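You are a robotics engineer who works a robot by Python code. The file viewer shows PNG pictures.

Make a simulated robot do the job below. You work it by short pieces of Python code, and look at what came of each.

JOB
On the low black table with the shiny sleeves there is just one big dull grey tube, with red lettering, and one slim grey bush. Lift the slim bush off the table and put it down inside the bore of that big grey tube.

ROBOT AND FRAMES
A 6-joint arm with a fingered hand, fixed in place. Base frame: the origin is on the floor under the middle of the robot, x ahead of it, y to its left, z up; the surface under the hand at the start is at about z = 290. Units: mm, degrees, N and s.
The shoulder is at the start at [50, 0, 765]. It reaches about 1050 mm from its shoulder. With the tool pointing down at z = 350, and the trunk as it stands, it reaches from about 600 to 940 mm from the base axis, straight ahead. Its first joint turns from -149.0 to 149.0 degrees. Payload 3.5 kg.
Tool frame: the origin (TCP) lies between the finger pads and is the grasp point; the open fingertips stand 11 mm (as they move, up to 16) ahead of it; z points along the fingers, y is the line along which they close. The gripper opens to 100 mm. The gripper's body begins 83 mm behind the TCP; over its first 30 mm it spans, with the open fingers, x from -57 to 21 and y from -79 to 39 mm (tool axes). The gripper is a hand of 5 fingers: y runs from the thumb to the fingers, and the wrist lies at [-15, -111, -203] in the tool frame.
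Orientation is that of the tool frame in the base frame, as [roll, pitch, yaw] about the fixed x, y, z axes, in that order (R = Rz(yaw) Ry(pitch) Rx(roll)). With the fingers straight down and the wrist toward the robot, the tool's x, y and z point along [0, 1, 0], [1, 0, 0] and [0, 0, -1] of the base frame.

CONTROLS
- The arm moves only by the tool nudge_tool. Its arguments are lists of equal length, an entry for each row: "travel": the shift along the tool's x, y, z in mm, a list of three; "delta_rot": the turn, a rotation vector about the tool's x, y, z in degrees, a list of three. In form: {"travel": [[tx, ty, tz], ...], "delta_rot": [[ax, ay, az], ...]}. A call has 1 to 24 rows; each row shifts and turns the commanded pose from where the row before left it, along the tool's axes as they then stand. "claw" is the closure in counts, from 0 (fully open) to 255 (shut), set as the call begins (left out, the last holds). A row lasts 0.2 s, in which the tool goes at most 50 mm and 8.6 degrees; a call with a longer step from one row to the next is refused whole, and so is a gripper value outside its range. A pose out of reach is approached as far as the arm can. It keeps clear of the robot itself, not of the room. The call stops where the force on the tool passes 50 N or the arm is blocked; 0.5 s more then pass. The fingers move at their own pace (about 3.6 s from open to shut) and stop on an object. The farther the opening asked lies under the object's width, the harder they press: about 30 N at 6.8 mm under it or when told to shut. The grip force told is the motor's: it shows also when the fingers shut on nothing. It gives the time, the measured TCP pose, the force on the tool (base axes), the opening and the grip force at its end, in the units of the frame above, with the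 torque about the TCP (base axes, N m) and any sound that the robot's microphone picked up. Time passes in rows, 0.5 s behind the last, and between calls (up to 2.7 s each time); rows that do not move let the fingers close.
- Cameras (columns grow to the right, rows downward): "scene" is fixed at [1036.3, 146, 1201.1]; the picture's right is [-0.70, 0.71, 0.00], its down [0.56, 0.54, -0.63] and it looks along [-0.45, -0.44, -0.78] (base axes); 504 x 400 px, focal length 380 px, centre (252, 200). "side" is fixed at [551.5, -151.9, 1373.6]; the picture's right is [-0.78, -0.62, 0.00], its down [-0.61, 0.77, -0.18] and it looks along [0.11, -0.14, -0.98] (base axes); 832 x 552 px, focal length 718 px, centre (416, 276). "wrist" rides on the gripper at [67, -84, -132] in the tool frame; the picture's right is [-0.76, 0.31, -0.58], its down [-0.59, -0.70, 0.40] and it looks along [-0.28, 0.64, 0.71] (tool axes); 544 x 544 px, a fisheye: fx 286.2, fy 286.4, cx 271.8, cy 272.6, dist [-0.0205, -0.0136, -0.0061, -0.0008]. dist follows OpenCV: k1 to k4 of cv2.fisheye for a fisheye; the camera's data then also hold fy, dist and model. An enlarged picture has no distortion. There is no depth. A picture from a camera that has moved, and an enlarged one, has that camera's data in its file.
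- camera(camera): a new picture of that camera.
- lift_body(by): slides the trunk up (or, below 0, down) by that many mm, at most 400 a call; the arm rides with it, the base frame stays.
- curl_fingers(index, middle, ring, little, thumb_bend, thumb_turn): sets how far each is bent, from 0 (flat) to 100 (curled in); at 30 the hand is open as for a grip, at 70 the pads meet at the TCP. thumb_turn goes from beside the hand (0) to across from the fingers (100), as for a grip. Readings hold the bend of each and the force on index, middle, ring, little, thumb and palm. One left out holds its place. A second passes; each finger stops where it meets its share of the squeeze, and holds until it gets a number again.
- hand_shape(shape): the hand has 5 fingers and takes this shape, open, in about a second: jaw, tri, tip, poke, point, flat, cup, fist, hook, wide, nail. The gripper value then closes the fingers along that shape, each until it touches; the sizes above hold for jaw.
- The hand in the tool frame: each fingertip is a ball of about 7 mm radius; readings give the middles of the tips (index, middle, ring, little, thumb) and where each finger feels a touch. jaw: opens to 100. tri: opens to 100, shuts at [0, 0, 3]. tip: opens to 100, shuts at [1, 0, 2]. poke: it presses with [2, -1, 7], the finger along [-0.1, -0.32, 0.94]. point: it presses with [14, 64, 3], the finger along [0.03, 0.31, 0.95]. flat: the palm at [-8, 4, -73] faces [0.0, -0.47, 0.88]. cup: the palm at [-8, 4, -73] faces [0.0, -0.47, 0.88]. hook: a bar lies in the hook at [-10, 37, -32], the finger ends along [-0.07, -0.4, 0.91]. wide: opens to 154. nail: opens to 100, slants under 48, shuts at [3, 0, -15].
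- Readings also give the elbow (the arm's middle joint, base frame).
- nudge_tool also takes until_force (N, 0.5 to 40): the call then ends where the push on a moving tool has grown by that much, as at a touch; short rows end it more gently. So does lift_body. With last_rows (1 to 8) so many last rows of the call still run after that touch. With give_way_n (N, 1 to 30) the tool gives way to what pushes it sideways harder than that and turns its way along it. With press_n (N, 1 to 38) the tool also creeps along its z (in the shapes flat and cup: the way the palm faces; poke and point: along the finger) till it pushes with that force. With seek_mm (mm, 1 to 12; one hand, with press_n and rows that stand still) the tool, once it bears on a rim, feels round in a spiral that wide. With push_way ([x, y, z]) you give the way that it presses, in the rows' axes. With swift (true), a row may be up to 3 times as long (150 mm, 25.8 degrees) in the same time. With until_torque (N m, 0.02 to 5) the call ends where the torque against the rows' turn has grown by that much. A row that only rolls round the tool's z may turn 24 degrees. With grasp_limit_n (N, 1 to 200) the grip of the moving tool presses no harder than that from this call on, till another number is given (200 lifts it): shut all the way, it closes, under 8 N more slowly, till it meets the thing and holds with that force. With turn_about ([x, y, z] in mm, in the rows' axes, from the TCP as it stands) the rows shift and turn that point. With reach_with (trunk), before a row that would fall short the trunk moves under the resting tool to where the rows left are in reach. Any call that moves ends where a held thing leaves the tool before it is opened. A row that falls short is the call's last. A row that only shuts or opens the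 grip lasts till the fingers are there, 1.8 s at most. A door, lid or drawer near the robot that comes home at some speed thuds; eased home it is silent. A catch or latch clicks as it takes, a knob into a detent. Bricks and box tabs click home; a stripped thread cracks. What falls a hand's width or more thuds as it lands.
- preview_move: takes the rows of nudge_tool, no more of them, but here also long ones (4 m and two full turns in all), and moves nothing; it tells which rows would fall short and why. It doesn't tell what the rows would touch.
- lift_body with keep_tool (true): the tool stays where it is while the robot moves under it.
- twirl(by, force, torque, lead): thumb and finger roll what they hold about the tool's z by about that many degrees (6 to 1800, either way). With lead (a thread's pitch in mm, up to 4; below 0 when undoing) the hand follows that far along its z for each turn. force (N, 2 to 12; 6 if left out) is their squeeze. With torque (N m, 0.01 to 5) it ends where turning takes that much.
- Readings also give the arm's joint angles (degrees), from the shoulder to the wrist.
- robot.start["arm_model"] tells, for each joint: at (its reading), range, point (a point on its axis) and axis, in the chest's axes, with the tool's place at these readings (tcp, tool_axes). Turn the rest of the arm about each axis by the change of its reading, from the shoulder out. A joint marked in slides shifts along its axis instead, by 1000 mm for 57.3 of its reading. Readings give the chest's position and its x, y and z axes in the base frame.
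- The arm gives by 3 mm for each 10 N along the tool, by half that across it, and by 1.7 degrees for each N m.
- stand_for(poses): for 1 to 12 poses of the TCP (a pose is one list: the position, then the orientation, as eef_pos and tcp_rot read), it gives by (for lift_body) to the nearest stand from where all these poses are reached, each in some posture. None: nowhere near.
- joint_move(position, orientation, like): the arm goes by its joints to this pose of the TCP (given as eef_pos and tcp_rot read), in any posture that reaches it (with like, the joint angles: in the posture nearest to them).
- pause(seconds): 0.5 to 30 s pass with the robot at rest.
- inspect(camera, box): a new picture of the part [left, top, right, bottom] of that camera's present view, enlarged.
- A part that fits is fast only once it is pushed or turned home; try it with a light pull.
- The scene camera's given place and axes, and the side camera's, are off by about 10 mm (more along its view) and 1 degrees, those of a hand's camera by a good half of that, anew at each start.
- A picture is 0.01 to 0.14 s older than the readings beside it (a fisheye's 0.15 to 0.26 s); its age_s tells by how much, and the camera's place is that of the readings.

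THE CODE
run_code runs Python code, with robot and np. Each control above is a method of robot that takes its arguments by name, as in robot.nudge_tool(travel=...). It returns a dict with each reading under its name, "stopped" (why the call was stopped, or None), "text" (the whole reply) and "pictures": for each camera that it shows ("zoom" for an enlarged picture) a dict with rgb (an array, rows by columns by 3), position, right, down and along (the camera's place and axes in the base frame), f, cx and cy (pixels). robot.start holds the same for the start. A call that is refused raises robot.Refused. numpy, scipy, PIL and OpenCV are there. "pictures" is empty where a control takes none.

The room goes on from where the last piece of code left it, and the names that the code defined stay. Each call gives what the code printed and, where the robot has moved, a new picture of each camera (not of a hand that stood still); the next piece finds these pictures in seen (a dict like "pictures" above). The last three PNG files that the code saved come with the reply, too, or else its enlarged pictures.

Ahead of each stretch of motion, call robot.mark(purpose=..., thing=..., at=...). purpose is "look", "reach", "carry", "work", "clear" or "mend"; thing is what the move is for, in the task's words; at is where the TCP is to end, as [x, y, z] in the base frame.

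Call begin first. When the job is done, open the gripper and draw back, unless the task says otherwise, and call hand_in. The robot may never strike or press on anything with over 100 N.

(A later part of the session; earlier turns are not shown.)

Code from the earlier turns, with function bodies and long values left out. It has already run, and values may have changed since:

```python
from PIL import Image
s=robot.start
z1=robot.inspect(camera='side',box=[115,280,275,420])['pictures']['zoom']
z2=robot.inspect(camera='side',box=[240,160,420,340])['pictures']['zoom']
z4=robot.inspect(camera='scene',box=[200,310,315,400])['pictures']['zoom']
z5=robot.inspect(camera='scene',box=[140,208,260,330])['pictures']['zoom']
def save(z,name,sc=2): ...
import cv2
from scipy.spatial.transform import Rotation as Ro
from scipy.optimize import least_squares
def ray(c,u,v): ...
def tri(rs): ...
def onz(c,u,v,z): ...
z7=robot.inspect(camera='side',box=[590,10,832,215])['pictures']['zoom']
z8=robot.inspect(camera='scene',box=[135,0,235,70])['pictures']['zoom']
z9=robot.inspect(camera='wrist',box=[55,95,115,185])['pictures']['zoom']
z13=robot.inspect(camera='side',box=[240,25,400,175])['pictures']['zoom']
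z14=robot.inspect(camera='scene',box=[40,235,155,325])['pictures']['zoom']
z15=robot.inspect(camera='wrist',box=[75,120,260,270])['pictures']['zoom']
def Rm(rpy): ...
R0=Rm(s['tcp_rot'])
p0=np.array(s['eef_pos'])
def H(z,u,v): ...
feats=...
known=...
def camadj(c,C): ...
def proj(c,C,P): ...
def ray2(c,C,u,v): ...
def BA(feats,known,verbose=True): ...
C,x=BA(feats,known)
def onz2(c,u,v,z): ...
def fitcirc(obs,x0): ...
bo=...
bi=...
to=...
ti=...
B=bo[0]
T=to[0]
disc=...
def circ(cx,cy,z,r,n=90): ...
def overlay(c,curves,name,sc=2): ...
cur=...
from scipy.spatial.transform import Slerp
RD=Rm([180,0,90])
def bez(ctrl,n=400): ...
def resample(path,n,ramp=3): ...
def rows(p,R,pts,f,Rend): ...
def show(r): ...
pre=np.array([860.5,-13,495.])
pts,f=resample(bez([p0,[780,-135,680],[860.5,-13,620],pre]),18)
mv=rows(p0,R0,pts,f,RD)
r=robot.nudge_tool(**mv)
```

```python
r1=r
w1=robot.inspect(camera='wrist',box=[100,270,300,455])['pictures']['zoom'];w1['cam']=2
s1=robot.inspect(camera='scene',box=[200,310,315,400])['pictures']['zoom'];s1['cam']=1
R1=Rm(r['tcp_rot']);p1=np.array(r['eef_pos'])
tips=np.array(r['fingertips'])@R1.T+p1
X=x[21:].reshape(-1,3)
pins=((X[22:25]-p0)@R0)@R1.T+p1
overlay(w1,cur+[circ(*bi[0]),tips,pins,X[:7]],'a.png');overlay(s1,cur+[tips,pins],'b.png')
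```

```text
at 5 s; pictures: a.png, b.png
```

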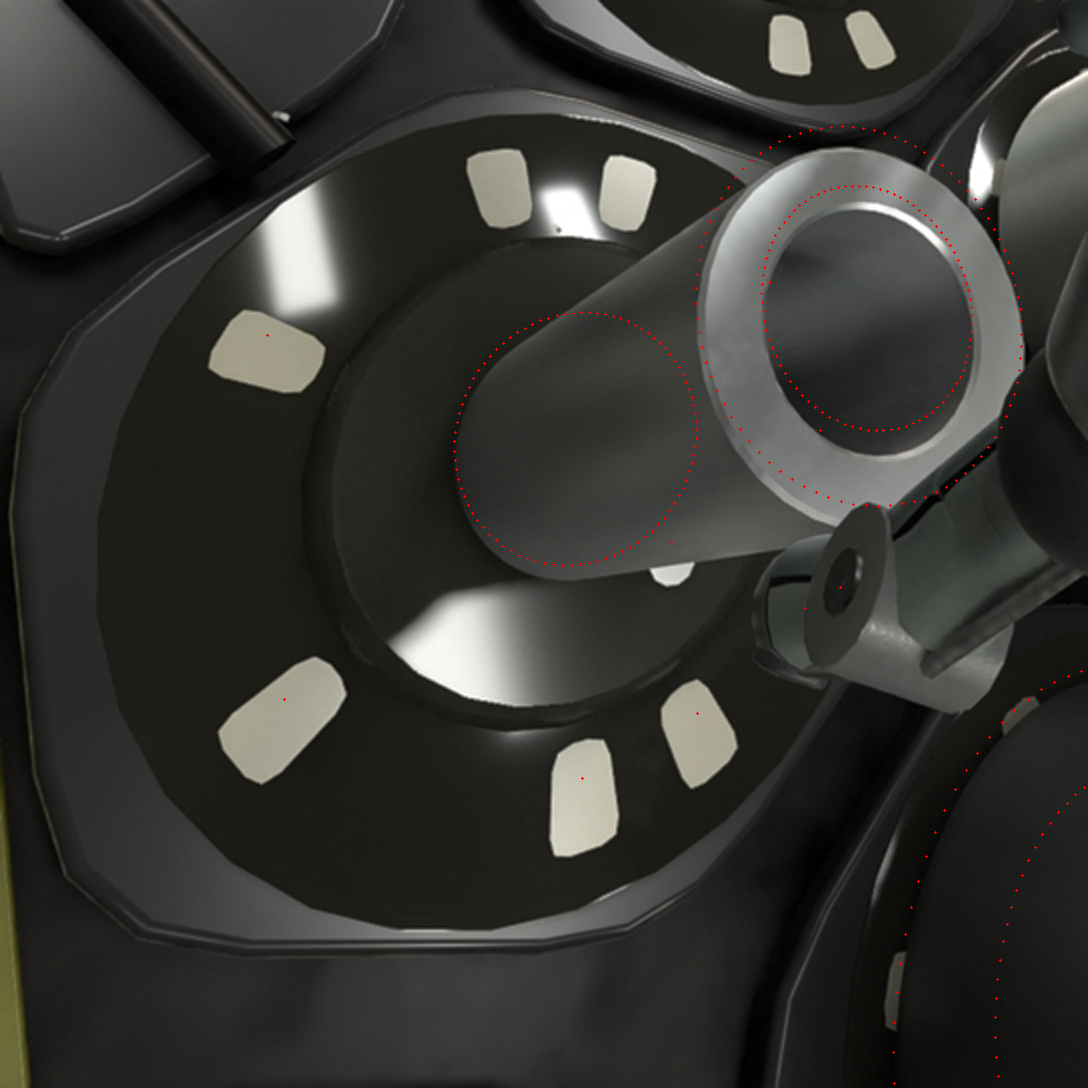

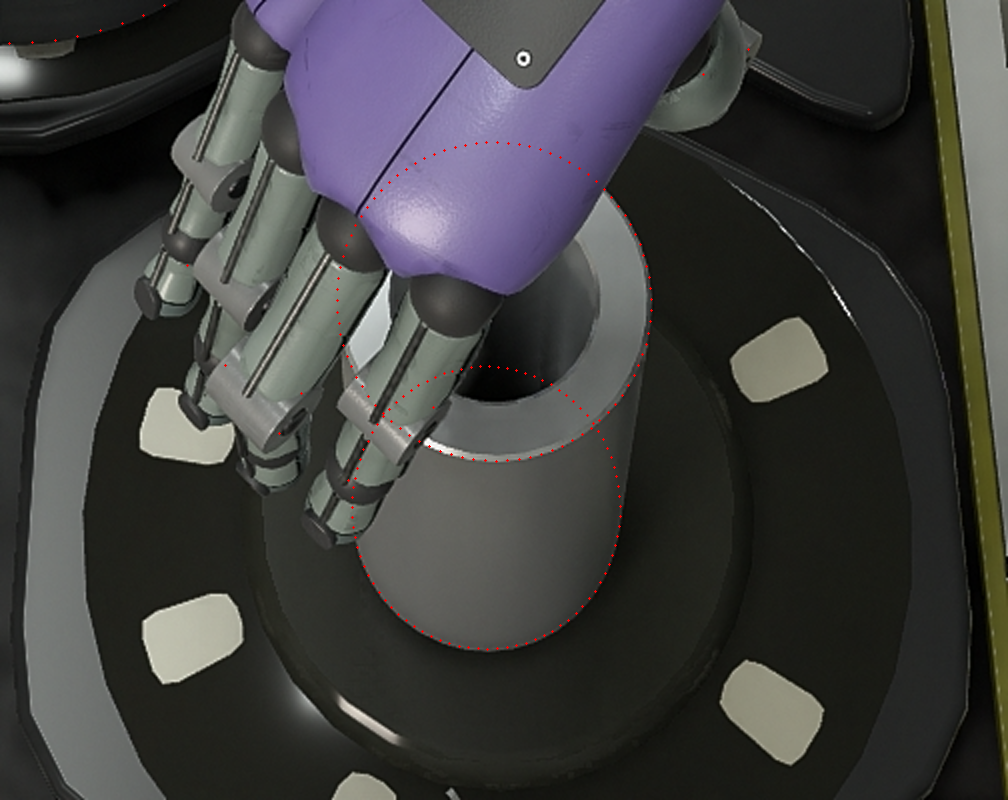

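```python
feats[2][1].append(H(w1,282,720));feats[3][1].append(H(w1,267,352));feats[4][1].append(H(w1,699,734));feats[5][1].append(H(w1,584,797));feats[6][1].append(H(w1,672,561))
known+= [(tips[0],[H(s1,337,517)]),(tips[1],[H(s1,275,466)]),(tips[3],[H(s1,168,290)])]
C,x=BA(feats,known)
bo=fitcirc([(z1,176,272),(z1,385,268),(z1,283,166),(z1,277,375),H(z4,338,300),H(z4,651,300),H(z4,495,143),H(z4,495,460),H(z9,335,275),H(z9,671,395),H(z9,410,231),H(z9,600,435),H(w1,699,325),H(w1,848,147),H(w1,1024,345),H(w1,820,520)],[860,-17,456,33]);print('bush outer',bo)
to=fitcirc([(z2,177,228),(z2,594,225),(z2,388,26),(z2,383,427),H(z5,222,300),H(z5,746,255),H(z5,510,54),H(z5,455,502),H(z15,201,495),H(z15,692,615),H(z15,370,373),H(z15,535,733)],[800,-263,443,88]);print('tube outer',to)
ti=fitcirc([(z2,212,228),(z2,556,225),(z2,388,57),(z2,383,394),H(z5,266,290),H(z5,705,255),H(z5,510,87),H(z5,465,460),H(z15,250,500),H(z15,661,600),H(z15,385,404),H(z15,530,701)],[800,-263,443,75]);print('tube inner',ti)
B=bo[0];T=to[0];zf=x[19]
cur=[circ(*B),circ(B[0],B[1],zf,B[3]),circ(*T),circ(*ti[0])]
overlay(w1,cur+[tips],'a.png')
```

```text
[[ 6.17 -6.3  -1.04  0.57 -0.02 -0.06]
 [-4.41  2.35 11.55 -0.28  0.22 -0.12]
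 [-0.1   4.83 -4.37 -0.1  -0.45 -0.03]] [292.5 299.4 286.9] 14.455693810420653 [0.9 0.9 1.5]
pad (array([894.9, -90.4, 292.1]), [0.0, 0.0])
pad (array([928.5, -52.4, 292.6]), [0.1, 0.1, 0.0])
pad (array([774.8,   8.3, 292.4]), [0.1, 0.3, 0.2, 0.3])
pad (array([840.1,  62.3, 292.3]), [0.2, 0.1, 0.3, 0.2])
pad (array([809.1, -89.5, 292.9]), [0.1, 0.2, 0.2])
pad (array([785.5, -66.6, 292.2]), [0.1, 0.3, 0.4])
dot (array([842.2, -58.5, 299.1]), [0.4, 0.1, 0.3])
pad (array([ 912.2, -414.7,  292.1]), [0.2, 0.2])
pad (array([ 964.6, -372.4,  292.7]), [0.1, 0.3, 0.2])
pad (array([1032. , -384.9,  292.5]), [0.4, 0.4])
pad (array([1066. , -433.8,  292.3]), [0.2, 0.0, 0.3])
pad (array([1061.4, -485.1,  293. ]), [0.3, 0.6, 0.8])
pad (array([1012.1, -530.3,  292.2]), [0.2, 0.6, 0.8])
pad (array([ 938.1, -519.8,  292.1]), [0.3, 0.3])
pad (array([ 913.4, -492.3,  292.3]), [0.0, 0.0])
dot (array([ 975. , -491.1,  299.5]), [0.1, 0.1])
dot (array([ 786. , -302.7,  299.8]), [0.1, 0.1])
scr (array([ 365.8, -349.3,  286.6]), [0.1, 0.1, 0.1])
scr (array([ 308.7, -292. ,  287.1]), [0.0, 0.1, 0.1])
scr (array([ 333.9, -266.6,  286.6]), [0.1, 0.1, 0.1])
scr (array([ 391.3, -323.6,  288. ]), [0.1, 0.1])
scr (array([ 372.2, -304.7,  286.9]), [0.0, 0.1, 0.1])
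x (array([ 474.8, -506.9,  768.7]), [0.2, 0.1, 0.1])
x (array([ 576.2, -499.2,  786.1]), [0.1, 0.2, 0.2])
x (array([ 592.6, -518.3,  789.1]), [0.1, 0.1])
x (array([  369.2, -1190.8,    68.7]), [0.0, 0.0])
[ 590.5 -509.7  747.4] [0.7, 2.1, 1.4]
[ 593.2 -526.8  744.3] [0.9, 1.0, 1.0]
[ 592.5 -543.5  748.1] [0.1]
[ 477.  -515.2  744.3] [0.2, 1.1, 1.6]
[915.9  -6.  493.1] [1.5]
[918.6 -23.1 490. ] [1.3]
[913.3 -54.2 514.7] [1.9]
bush outer (array([856. , -20.3, 457.7,  33.9]), array([ 0. , -0.1, -0.3,  0.2, -0. ,  0. ,  0.3, -0.4, -0.4,  0.6,  0.5,  0.3, -0. ,  0.1, -0.6, -0.2]))
tube outer (array([ 796.2, -264.1,  450.4,   89.7]), array([ 0.1,  1. , -0.2, -0.5, -0.1,  0.3, -0.4,  0. , -0.7, -0.4,  0.6,  0.2]))
tube inner (array([ 796.3, -264.1,  450.1,   74.9]), array([-0.2, -0.6,  0.4,  0.2, -0.2,  1. , -0.2, -0.2, -0.3,  0.6, -0.4, -0.2]))
at 5 s; pictures: a.png
```

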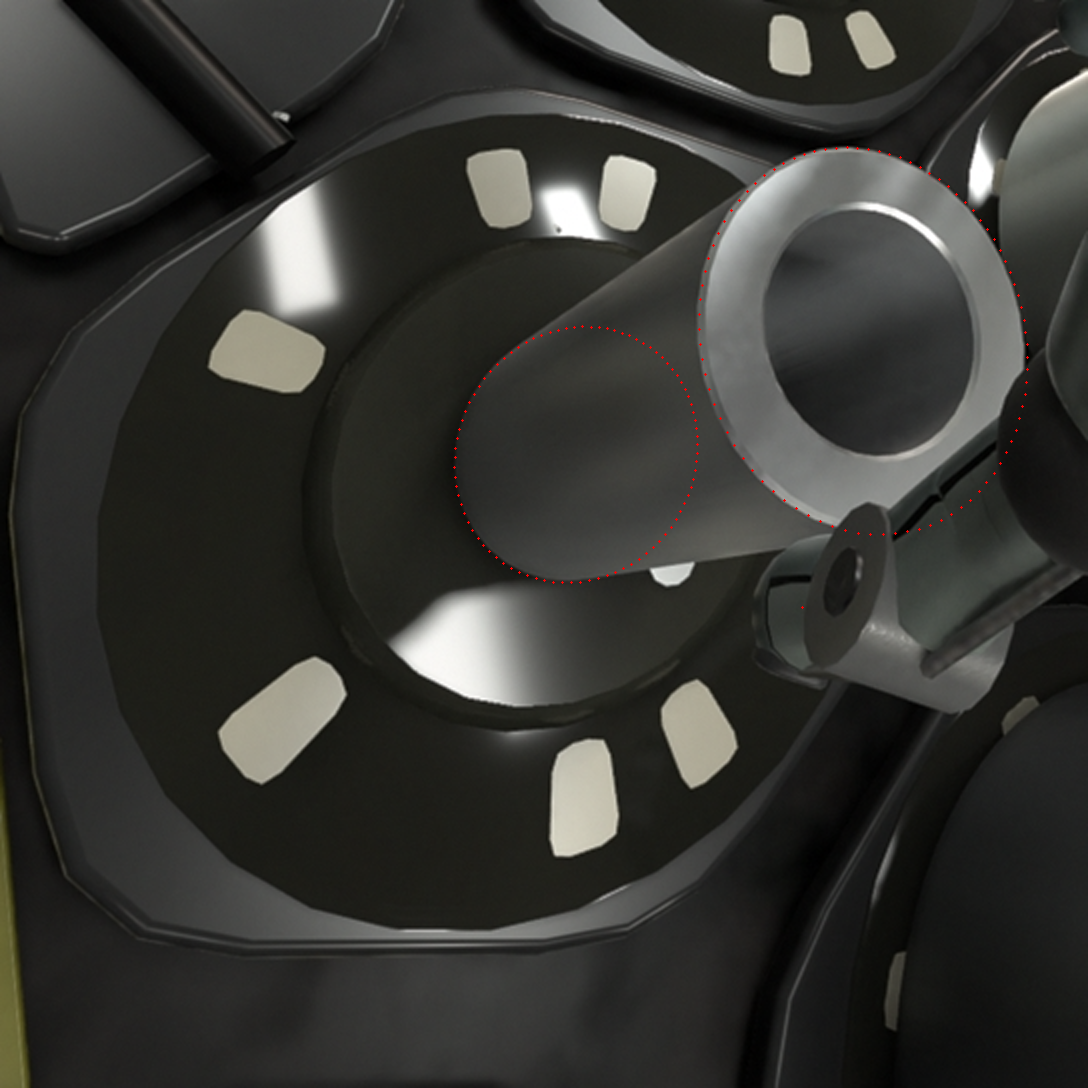

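```python
G=np.array([856.5,-15.3,433.])
robot.mark(purpose='reach',thing='slim grey bush',at=G.tolist())
pts,f=resample(bez([p1,[G[0],G[1],475],[G[0],G[1],460],G]),6,2)
r=robot.nudge_tool(**rows(p1,R1,pts,f,R1));show(r)
if r['stopped'] is None and max(r['finger forces'])<2 and np.linalg.norm(r['wrist_force'])<4:
    r=robot.nudge_tool(travel=[[0,0,0]]*2,delta_rot=[[0,0,0]]*2,claw=255);show(r)
```

```text
time: 6.4
eef_pos: [857.3, -14.9, 433.3]
tcp_rot: [179.8, 0.1, 90.2]
wrist_force: [0.9, 0.3, -1.1]
ft_torque: [-0.03, 0.0, 0.03]
gripper_width: 99.7
grasp_force: 0.1
shape: jaw
bend: [30.0, 30.0, 30.0, 30.0, 30.0, 98.0]
finger forces: [0.1, 0.0, 0.1, 0.0, 0.1, 0.1]
fingertips: [[5.7, 55.4, 0.4], [-11.4, 58.1, 3.5], [-28.1, 57.3, -0.3], [-42.5, 52.8, -21.1], [0.6, -58.1, 3.3]]
joint angles: [2.4, 77.9, 0.0, 14.0, 2.2, -42.0, -3.7]
elbow: [659.8, -28.4, 632.7]
joints allow a turn about the tool's z of: [90.0, -70.0]
trunk travel left (down, up): [-260.0, 450.0]
chest position: [-15.9, 0.9, 770.3]
chest axes: [[0.9998, 0.0001, 0.0215], [-0.0001, 1.0, -0.0003], [-0.0215, 0.0003, 0.9998]]
time: 9.4
eef_pos: [854.3, -14.0, 433.2]
tcp_rot: [-179.4, 0.2, 90.1]
wrist_force: [-1.8, 0.3, -0.3]
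mean force: [-0.12, 0.31, 0.14]
ft_torque: [-0.05, 0.36, -0.01]
gripper_width: 53.6
grasp_force: 30.2
shape: jaw
bend: [47.0, 45.0, 50.0, 51.0, 50.0, 99.0]
finger forces: [17.0, 10.3, 1.1, 0.0, 28.3, 0.0]
fingertips: [[5.5, 36.1, 4.1], [-11.4, 37.8, 3.7], [-27.2, 33.7, 0.6], [-43.0, 33.1, -12.1], [1.0, -34.7, 3.4]]
touch: [[5.7, 31.3, -14.9], [-9.9, 33.7, 4.4], [-24.7, 26.5, 1.2], -, [-1.1, -29.8, 3.2]]
joint angles: [2.3, 78.0, 0.0, 14.1, 1.8, -42.9, -3.3]
elbow: [659.5, -23.7, 635.2]
joints allow a turn about the tool's z of: [90.0, -70.0]
trunk travel left (down, up): [-260.0, 450.0]
chest position: [-15.9, 1.0, 770.2]
chest axes: [[0.9998, 0.0002, 0.0214], [-0.0002, 1.0, -0.0003], [-0.0214, 0.0003, 0.9998]]
at 9 s; pictures: scene, wrist, side
```

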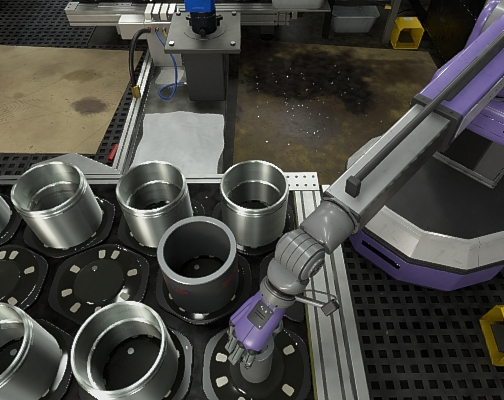

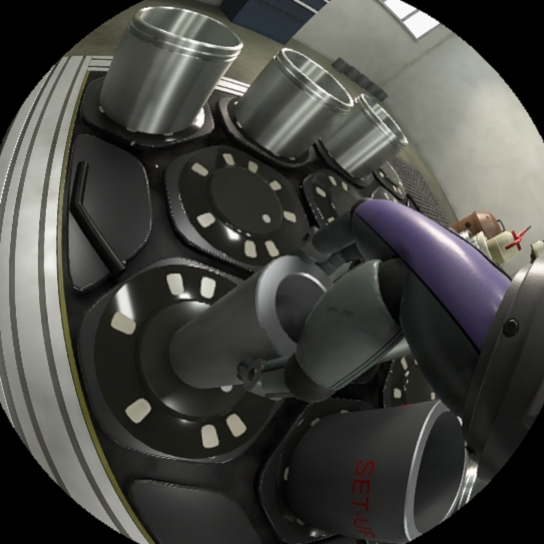

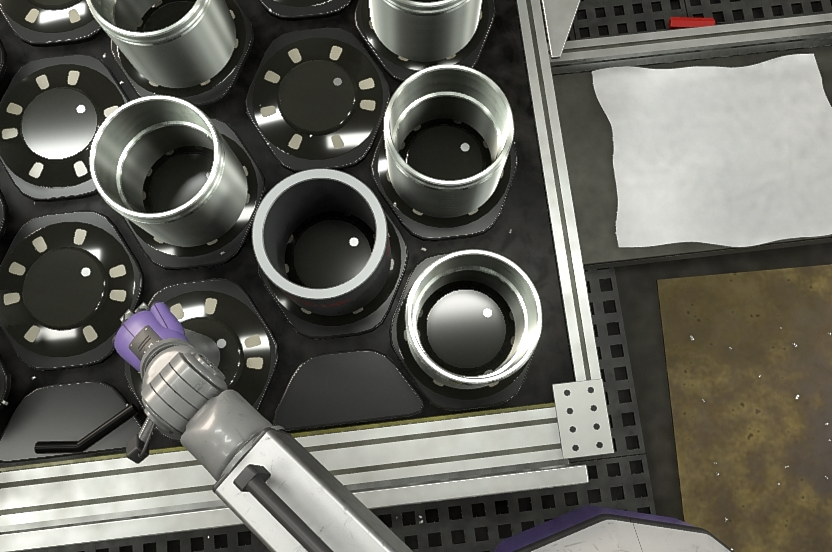

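```python
r2=r
w2=robot.inspect(camera='wrist',box=[150,215,370,425])['pictures']['zoom'];w2['cam']=2
s2=robot.inspect(camera='scene',box=[200,310,315,400])['pictures']['zoom'];s2['cam']=1
R2=Rm(r['tcp_rot']);p2=np.array(r['eef_pos'])
tips=np.array(r['fingertips'])@R2.T+p2
overlay(w2,cur+[tips],'a.png');overlay(s2,cur+[tips],'b.png')
```

```text
at 9 s; pictures: a.png, b.png
```

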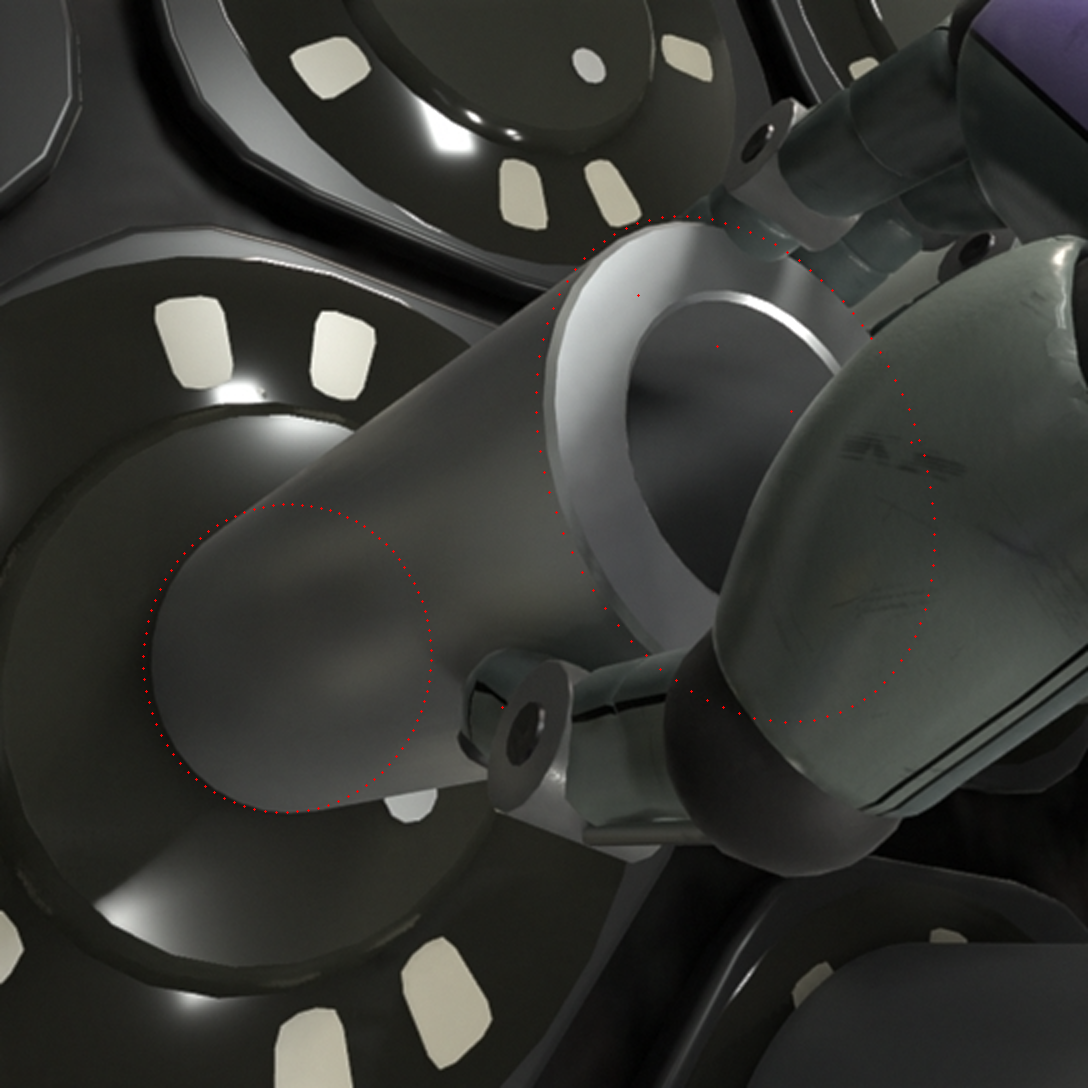

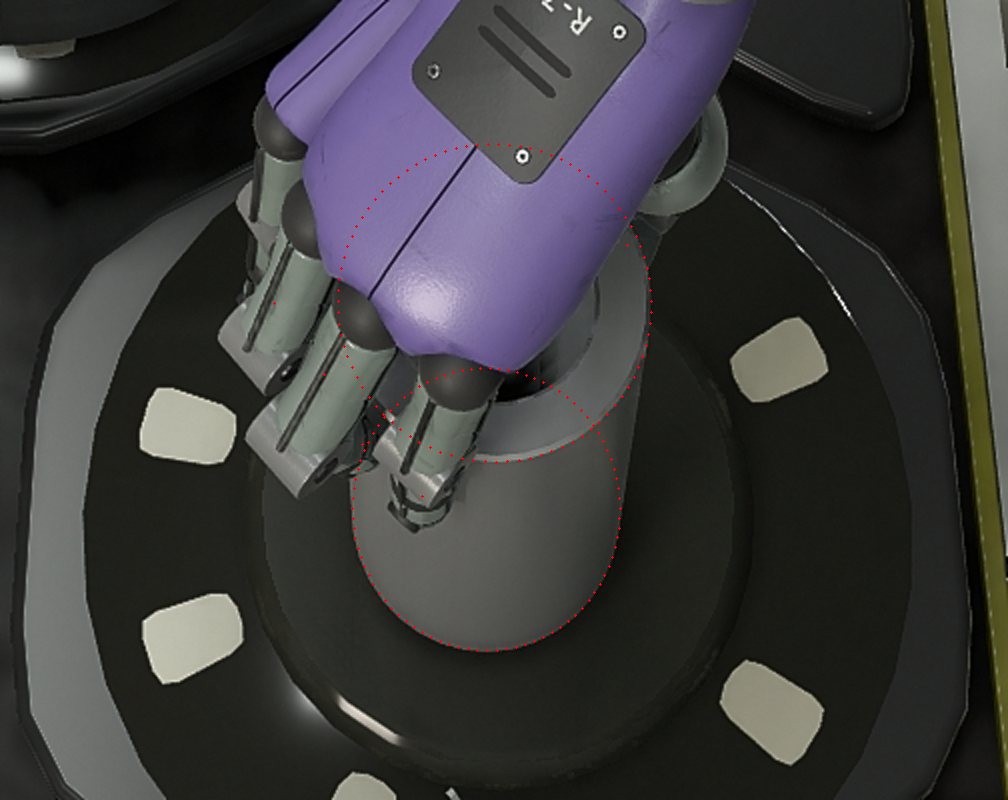

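```python
robot.mark(purpose='carry',thing='slim grey bush',at=[795,-258,433])
Rc=R1.copy()
def go(ds,**kw):
    tr=[(Rc.T@np.array(d,float)).round(2).tolist() for d in ds]
    return robot.nudge_tool(travel=tr,delta_rot=[[0,0,0]]*len(tr),**kw)
r=go([[0,0,d] for d in (2,4,5,6,5)]);show(r)
w3=robot.inspect(camera='wrist',box=[150,215,370,425])['pictures']['zoom'];w3['cam']=2
R3=Rm(r['tcp_rot']);p3=np.array(r['eef_pos'])
held=[(c-p2)@R2 for c in cur[:2]]
overlay(w3,[h@R3.T+p3 for h in held],'a.png')
```

```text
time: 10.8
eef_pos: [857.1, -14.7, 456.6]
tcp_rot: [180.0, 0.0, 90.2]
wrist_force: [0.9, -0.2, -9.1]
ft_torque: [0.0, 0.01, -0.01]
gripper_width: 52.4
grasp_force: 29.9
shape: jaw
bend: [48.0, 46.0, 51.0, 51.0, 50.0, 100.0]
finger forces: [14.1, 9.6, 3.2, 0.0, 26.3, 0.1]
fingertips: [[6.7, 35.7, 3.5], [-11.2, 37.2, 3.8], [-27.8, 32.1, 1.2], [-43.0, 33.1, -12.1], [-0.2, -35.6, 4.5]]
touch: [[4.6, 30.8, 4.0], [-10.5, 33.2, 3.1], [-25.6, 26.5, 0.9], -, [-1.2, -31.6, 2.2]]
joint angles: [2.5, 79.8, 0.0, 13.8, 2.1, -44.0, -3.6]
elbow: [662.7, -24.0, 652.3]
joints allow a turn about the tool's z of: [90.0, -70.0]
trunk travel left (down, up): [-260.0, 450.0]
chest position: [-15.5, 0.9, 770.2]
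chest axes: [[0.9998, 0.0001, 0.0209], [-0.0001, 1.0, -0.0003], [-0.0209, 0.0003, 0.9998]]
at 11 s; pictures: scene, wrist, side, a.png
```

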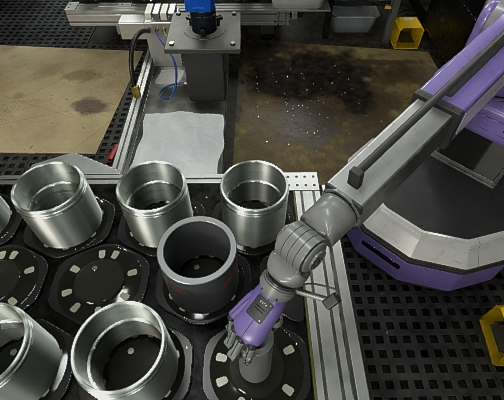

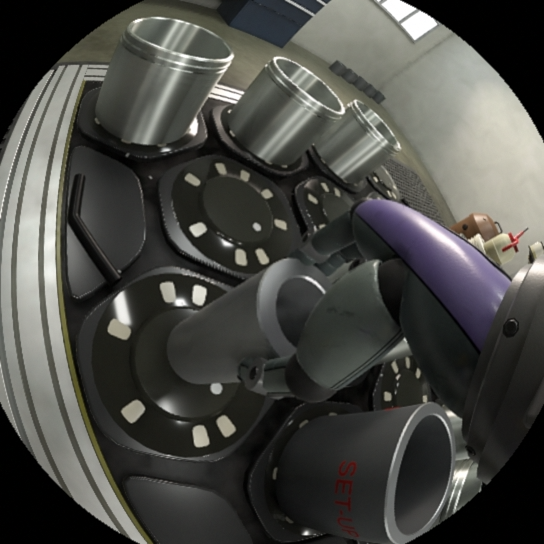

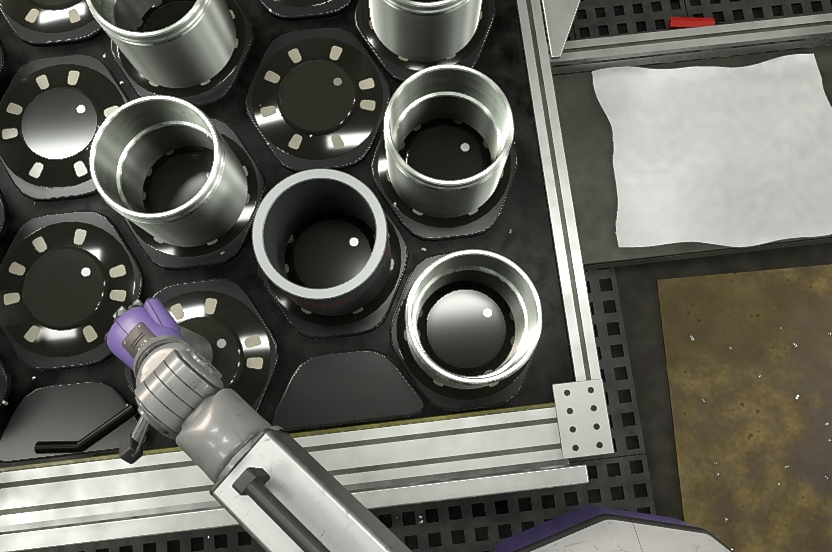

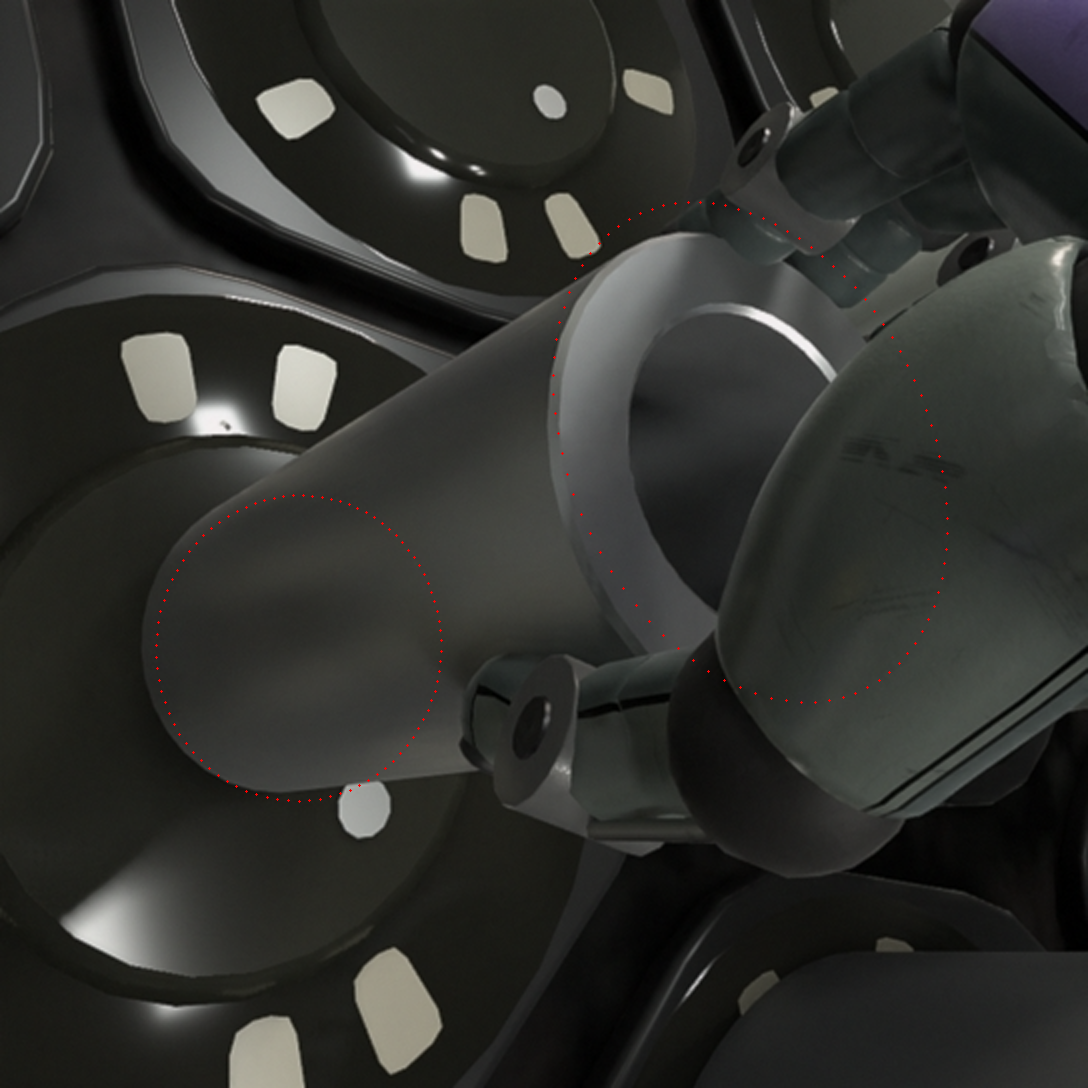

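```python
A=np.array([794,-258.5,618.])
path=bez([p3,[857,-15,625],[855,-22,665],[815,-175,660],A])
pts,f=resample(path,18,4)
d=np.linalg.norm(path[:,:2]+[0,-5]-T[:2],axis=1)
clear=(path[d<140,2]-135-T[2]).min();print('clearance',clear,path[:,2].max())
mv=rows(p3,Rc,pts,f,Rc)
pv=robot.preview_move(**mv)['text'];print(pv)
if clear>25 and 'every row is in reach' in pv:
    r=robot.nudge_tool(**mv);show(r)
```

```text
clearance 32.60000000000002 647.2199789261591
every row is in reach
fingertips at the last pose, as now bent (base frame): [[829.0, -252.0, 613.0], [831.0, -270.0, 613.0], [826.0, -287.0, 616.0], [827.0, -302.0, 629.0], [759.0, -259.0, 613.0]]
time: 14.7
eef_pos: [794.0, -259.8, 615.2]
tcp_rot: [180.0, -0.1, 90.2]
wrist_force: [-0.3, -0.8, -9.6]
ft_torque: [0.02, 0.03, 0.03]
gripper_width: 51.7
grasp_force: 30.2
shape: jaw
bend: [48.0, 46.0, 51.0, 51.0, 51.0, 100.0]
finger forces: [16.3, 11.5, 4.1, 0.0, 27.0, 0.0]
fingertips: [[6.1, 35.0, 4.4], [-12.3, 37.3, 4.0], [-28.1, 31.7, 0.4], [-43.0, 33.1, -12.1], [-0.2, -35.6, 4.5]]
touch: [[3.8, 31.4, 4.2], [-8.6, 34.1, 3.6], [-25.7, 27.5, 1.7], -, [-0.9, -30.7, 2.8]]
joint angles: [22.9, 92.7, 0.0, 12.9, 15.3, -60.0, -26.8]
elbow: [608.9, -234.6, 791.8]
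joints allow a turn about the tool's z of: [120.0, -50.0]
trunk travel left (down, up): [-260.0, 450.0]
chest position: [-16.5, -1.1, 771.0]
chest axes: [[0.9998, 0.0001, 0.0209], [-0.0001, 1.0, 0.0006], [-0.0209, -0.0006, 0.9998]]
at 15 s; pictures: scene, wrist, side
```

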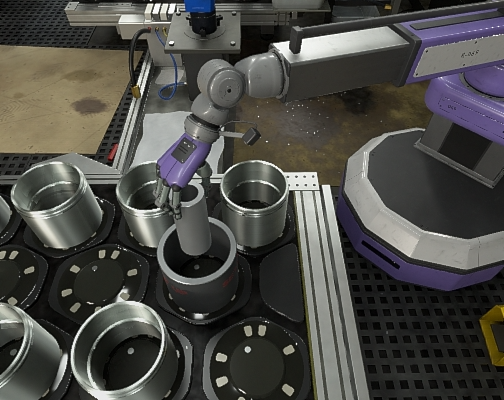

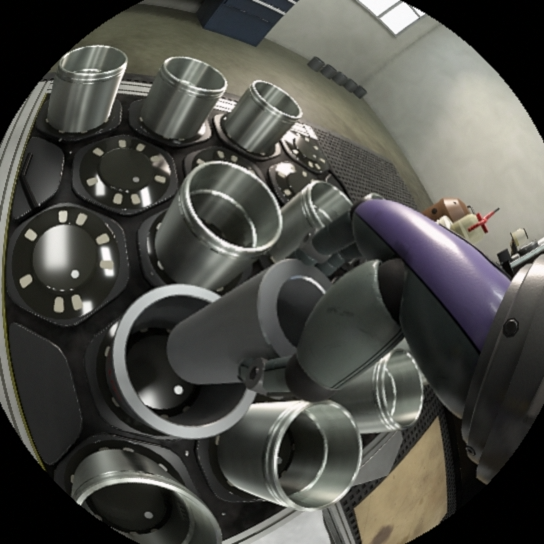

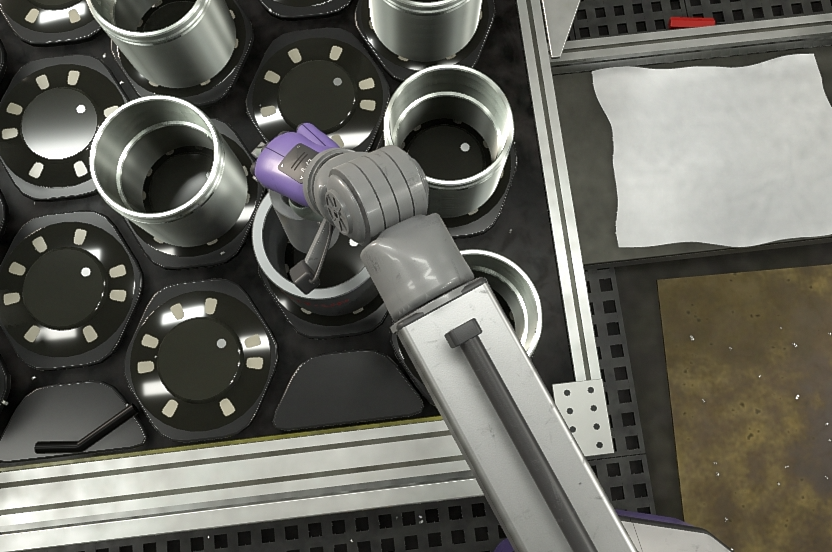

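```python
r4=r;R4=Rm(r['tcp_rot']);p4=np.array(r['eef_pos'])
w4=robot.inspect(camera='wrist',box=[100,230,340,450])['pictures']['zoom'];w4['cam']=2
s4=robot.inspect(camera='scene',box=[130,170,270,300])['pictures']['zoom'];s4['cam']=1
hc=[circ(p4[0],p4[1]-5,p4[2]+25,33.5),circ(p4[0],p4[1]-5,p4[2]-134,33.5)]
overlay(w4,hc+cur[2:],'a.png');overlay(s4,hc+cur[2:],'b.png')
```

```text
at 15 s; pictures: a.png, b.png
```

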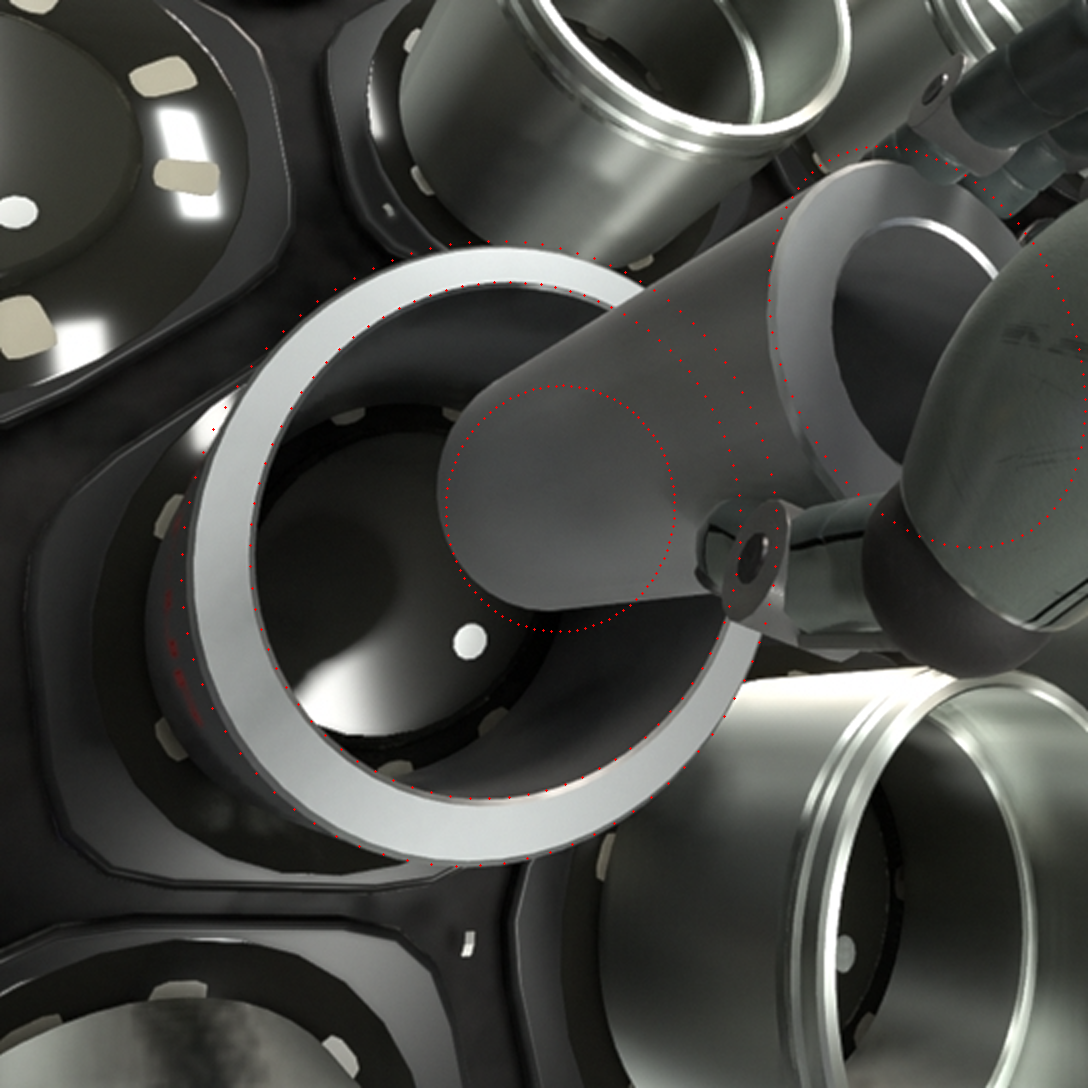

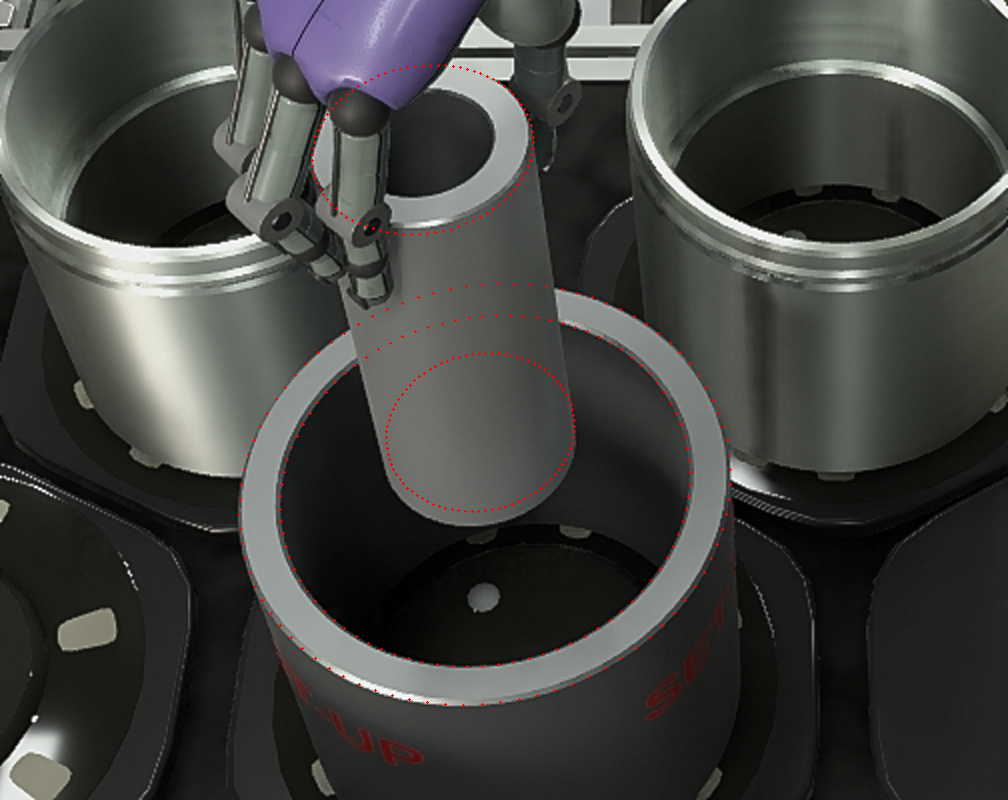

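```python
topobs=[H(w4,766,300),H(w4,875,160),H(w4,790,205),H(w4,810,455),H(s4,532,130),H(s4,420,229),H(s4,490,202),H(s4,460,66),H(s4,312,160)]
botobs=[H(w4,438,485),H(w4,550,610),H(w4,470,573),H(w4,463,410),H(s4,470,526),H(s4,575,440),H(s4,545,500),H(s4,405,500)]
def fitbush(topobs,botobs,x0,L=159.5,rad=33.8):
    def res(x):
        ax=np.array([x[3],x[4],1]);ax/=np.linalg.norm(ax);out=[]
        for obs,c0 in ((topobs,x[:3]),(botobs,x[:3]-(L-1)*ax)):
            for c,u,v in obs:
                o,d=ray2(c,C,u,v);P=o+d*((c0-o)@ax)/(d@ax);out.append(np.linalg.norm(P-c0)-rad)
        return out
    so=least_squares(res,x0);x=so.x;ax=np.array([x[3],x[4],1]);ax/=np.linalg.norm(ax)
    return x[:3],ax,np.round(so.fun,1)
top,ax,e=fitbush(topobs,botobs,[794,-265,640,0,0])
print(top,top-159.5*ax,ax,np.degrees(np.arccos(ax[2])),e)
rv=np.cross(ax,[0,0,1]);Q=Ro.from_rotvec(rv).as_matrix();Rn=Q@R4
off=Q@(top-p4);print('top from tcp',off,Ro.from_matrix(Rn).as_euler('xyz',degrees=True))
Pend=np.array([T[0]-2,T[1]+1,zf+159.5])-off;print(Pend)
for w,tp in (('open',np.array(s['fingertips'])),('now',np.array(r['fingertips']))):
    q=tp@Rn.T+Pend;print(w,np.linalg.norm(q[:,:2]-T[:2],axis=1).round(1),q[:,2].round(1))
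```

```text
[ 792.51876162 -266.44808246  638.94602676] [ 798.1256554  -260.01821428  479.67434209] [-0.03515294 -0.04031265  0.99856856] 3.066031718041334 [ 0.8 -0.7  1.1 -0.1 -0.6  0.6 -1.2  0.5  0.1 -0.1  0.  -0.3  0.3  0.1 -0.2  0.1 -0.4]
top from tcp [-0.64126932 -5.68482355 24.03198721] [-177.97688438    2.20228425   90.23712512]
[ 794.84126932 -257.41517645  434.82048115]
open [55.4 56.8 59.9 62.9 60. ] [432.2 429.7 434.2 455.7 433.6]
now [35.8 36.3 37.2 48.2 37.6] [429.  430.  434.4 447.4 431.6]
at 15 s; pictures: none, as the robot has not moved
```

```python
robot.mark(purpose='carry',thing='slim grey bush into the bore of the big grey tube',at=Pend.round(1).tolist())
P5=Pend+[0,0,13]
pts,f=resample(bez([p4,[P5[0],P5[1],560],P5]),10,3)
r=robot.nudge_tool(**rows(p4,R4,pts,np.minimum(1,f*1.6),Rn));show(r)
if r['stopped'] is None and r['wrist_force'][2]<-6:
    Rc=Rm(r['tcp_rot'])
    r=go([[0,0,-2.5]]*3+[[0,0,-1.5]]*9,until_force=6);show(r)
```

```text
time: 17.1
eef_pos: [795.3, -257.5, 448.5]
tcp_rot: [-178.2, 2.2, 90.2]
wrist_force: [0.6, 0.1, -7.5]
ft_torque: [0.03, 0.01, 0.01]
gripper_width: 51.5
grasp_force: 29.9
shape: jaw
bend: [48.0, 46.0, 51.0, 51.0, 51.0, 100.0]
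finger forces: [16.6, 11.4, 4.0, 0.0, 27.0, 0.0]
fingertips: [[6.1, 35.0, 4.4], [-12.3, 37.3, 4.0], [-28.1, 31.7, 0.4], [-43.0, 33.1, -12.1], [0.8, -35.3, 3.5]]
touch: [[4.5, 30.6, 4.2], [-8.7, 33.7, 4.3], [-26.5, 26.5, 0.6], -, [-1.0, -30.3, 2.8]]
joint angles: [22.0, 79.6, 0.0, 13.6, 14.3, -47.9, -29.6]
elbow: [611.5, -227.3, 655.2]
joints allow a turn about the tool's z of: [120.0, -60.0]
trunk travel left (down, up): [-260.0, 450.0]
chest position: [-16.5, -1.1, 771.0]
chest axes: [[0.9998, 0.0001, 0.0209], [-0.0001, 1.0, 0.0005], [-0.0209, -0.0005, 0.9998]]
time: 19.9
eef_pos: [795.5, -256.4, 435.0]
tcp_rot: [-178.2, 2.2, 90.4]
wrist_force: [1.7, 1.5, -6.7]
ft_torque: [-0.01, -0.03, 0.0]
gripper_width: 51.1
grasp_force: 30.2
shape: jaw
bend: [48.0, 46.0, 51.0, 51.0, 51.0, 100.0]
finger forces: [16.7, 11.5, 4.8, 0.0, 27.6, 0.1]
fingertips: [[6.1, 35.0, 4.4], [-12.3, 37.3, 4.0], [-26.9, 32.2, -0.1], [-43.0, 33.1, -12.1], [-0.2, -34.8, 4.0]]
touch: [[4.9, 31.0, 4.5], [-8.8, 34.4, 3.5], [-24.7, 27.2, -0.4], -, [-2.7, -30.6, 3.7]]
joint angles: [21.9, 78.4, 0.0, 13.7, 14.4, -46.8, -29.8]
elbow: [610.8, -226.7, 639.8]
joints allow a turn about the tool's z of: [110.0, -60.0]
trunk travel left (down, up): [-260.0, 450.0]
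chest position: [-16.6, -1.0, 771.0]
chest axes: [[0.9998, 0.0001, 0.0211], [-0.0001, 1.0, 0.0004], [-0.0211, -0.0004, 0.9998]]
stopped in row 11: the force on the tool changed by as much as was asked; the commanded pose now lies on the row's line, as far along as the tool got
at 20 s; pictures: scene, wrist, side
```

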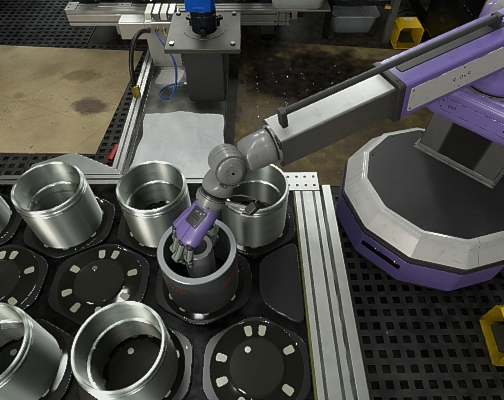

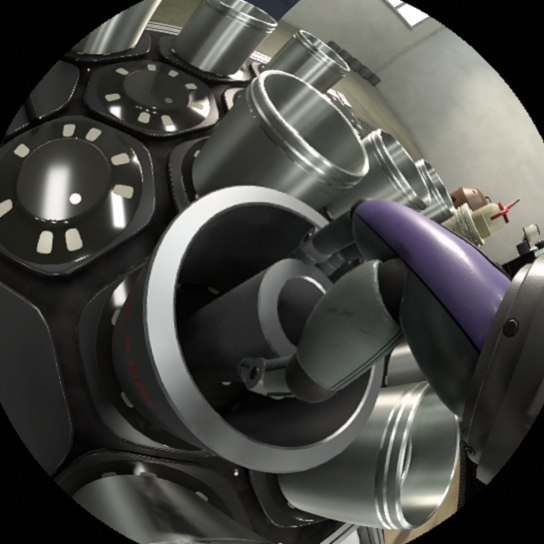

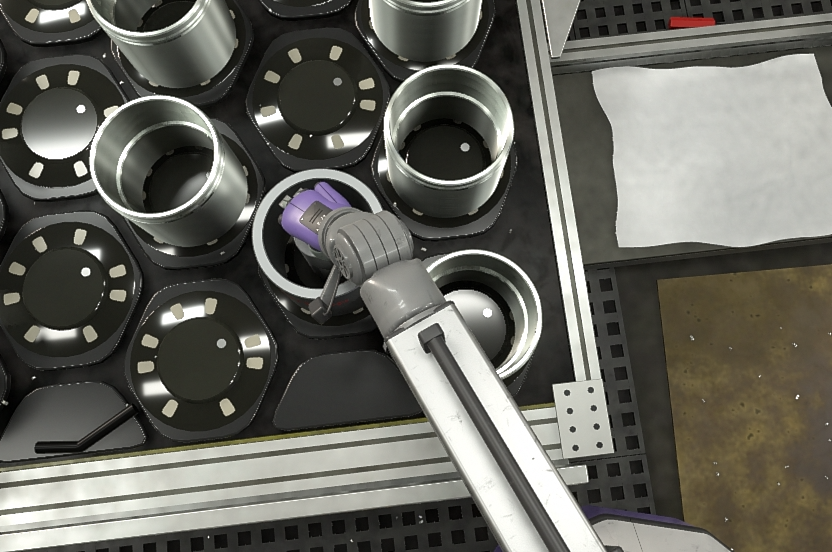

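```python
r5=r;R5=Rm(r['tcp_rot']);p5=np.array(r['eef_pos'])
w5=robot.inspect(camera='wrist',box=[130,180,390,480])['pictures']['zoom'];w5['cam']=2
s5=robot.inspect(camera='scene',box=[140,208,260,330])['pictures']['zoom'];s5['cam']=1
tp=p5+off
hc=[circ(*tp,33.8),circ(tp[0],tp[1],zf,33.8)]
w5['rgb']=(255*(w5['rgb']/255.)**0.6).astype(np.uint8)
overlay(w5,hc+cur[2:],'a.png');overlay(s5,hc+cur[2:],'b.png')
```

```text
at 20 s; pictures: a.png, b.png
```

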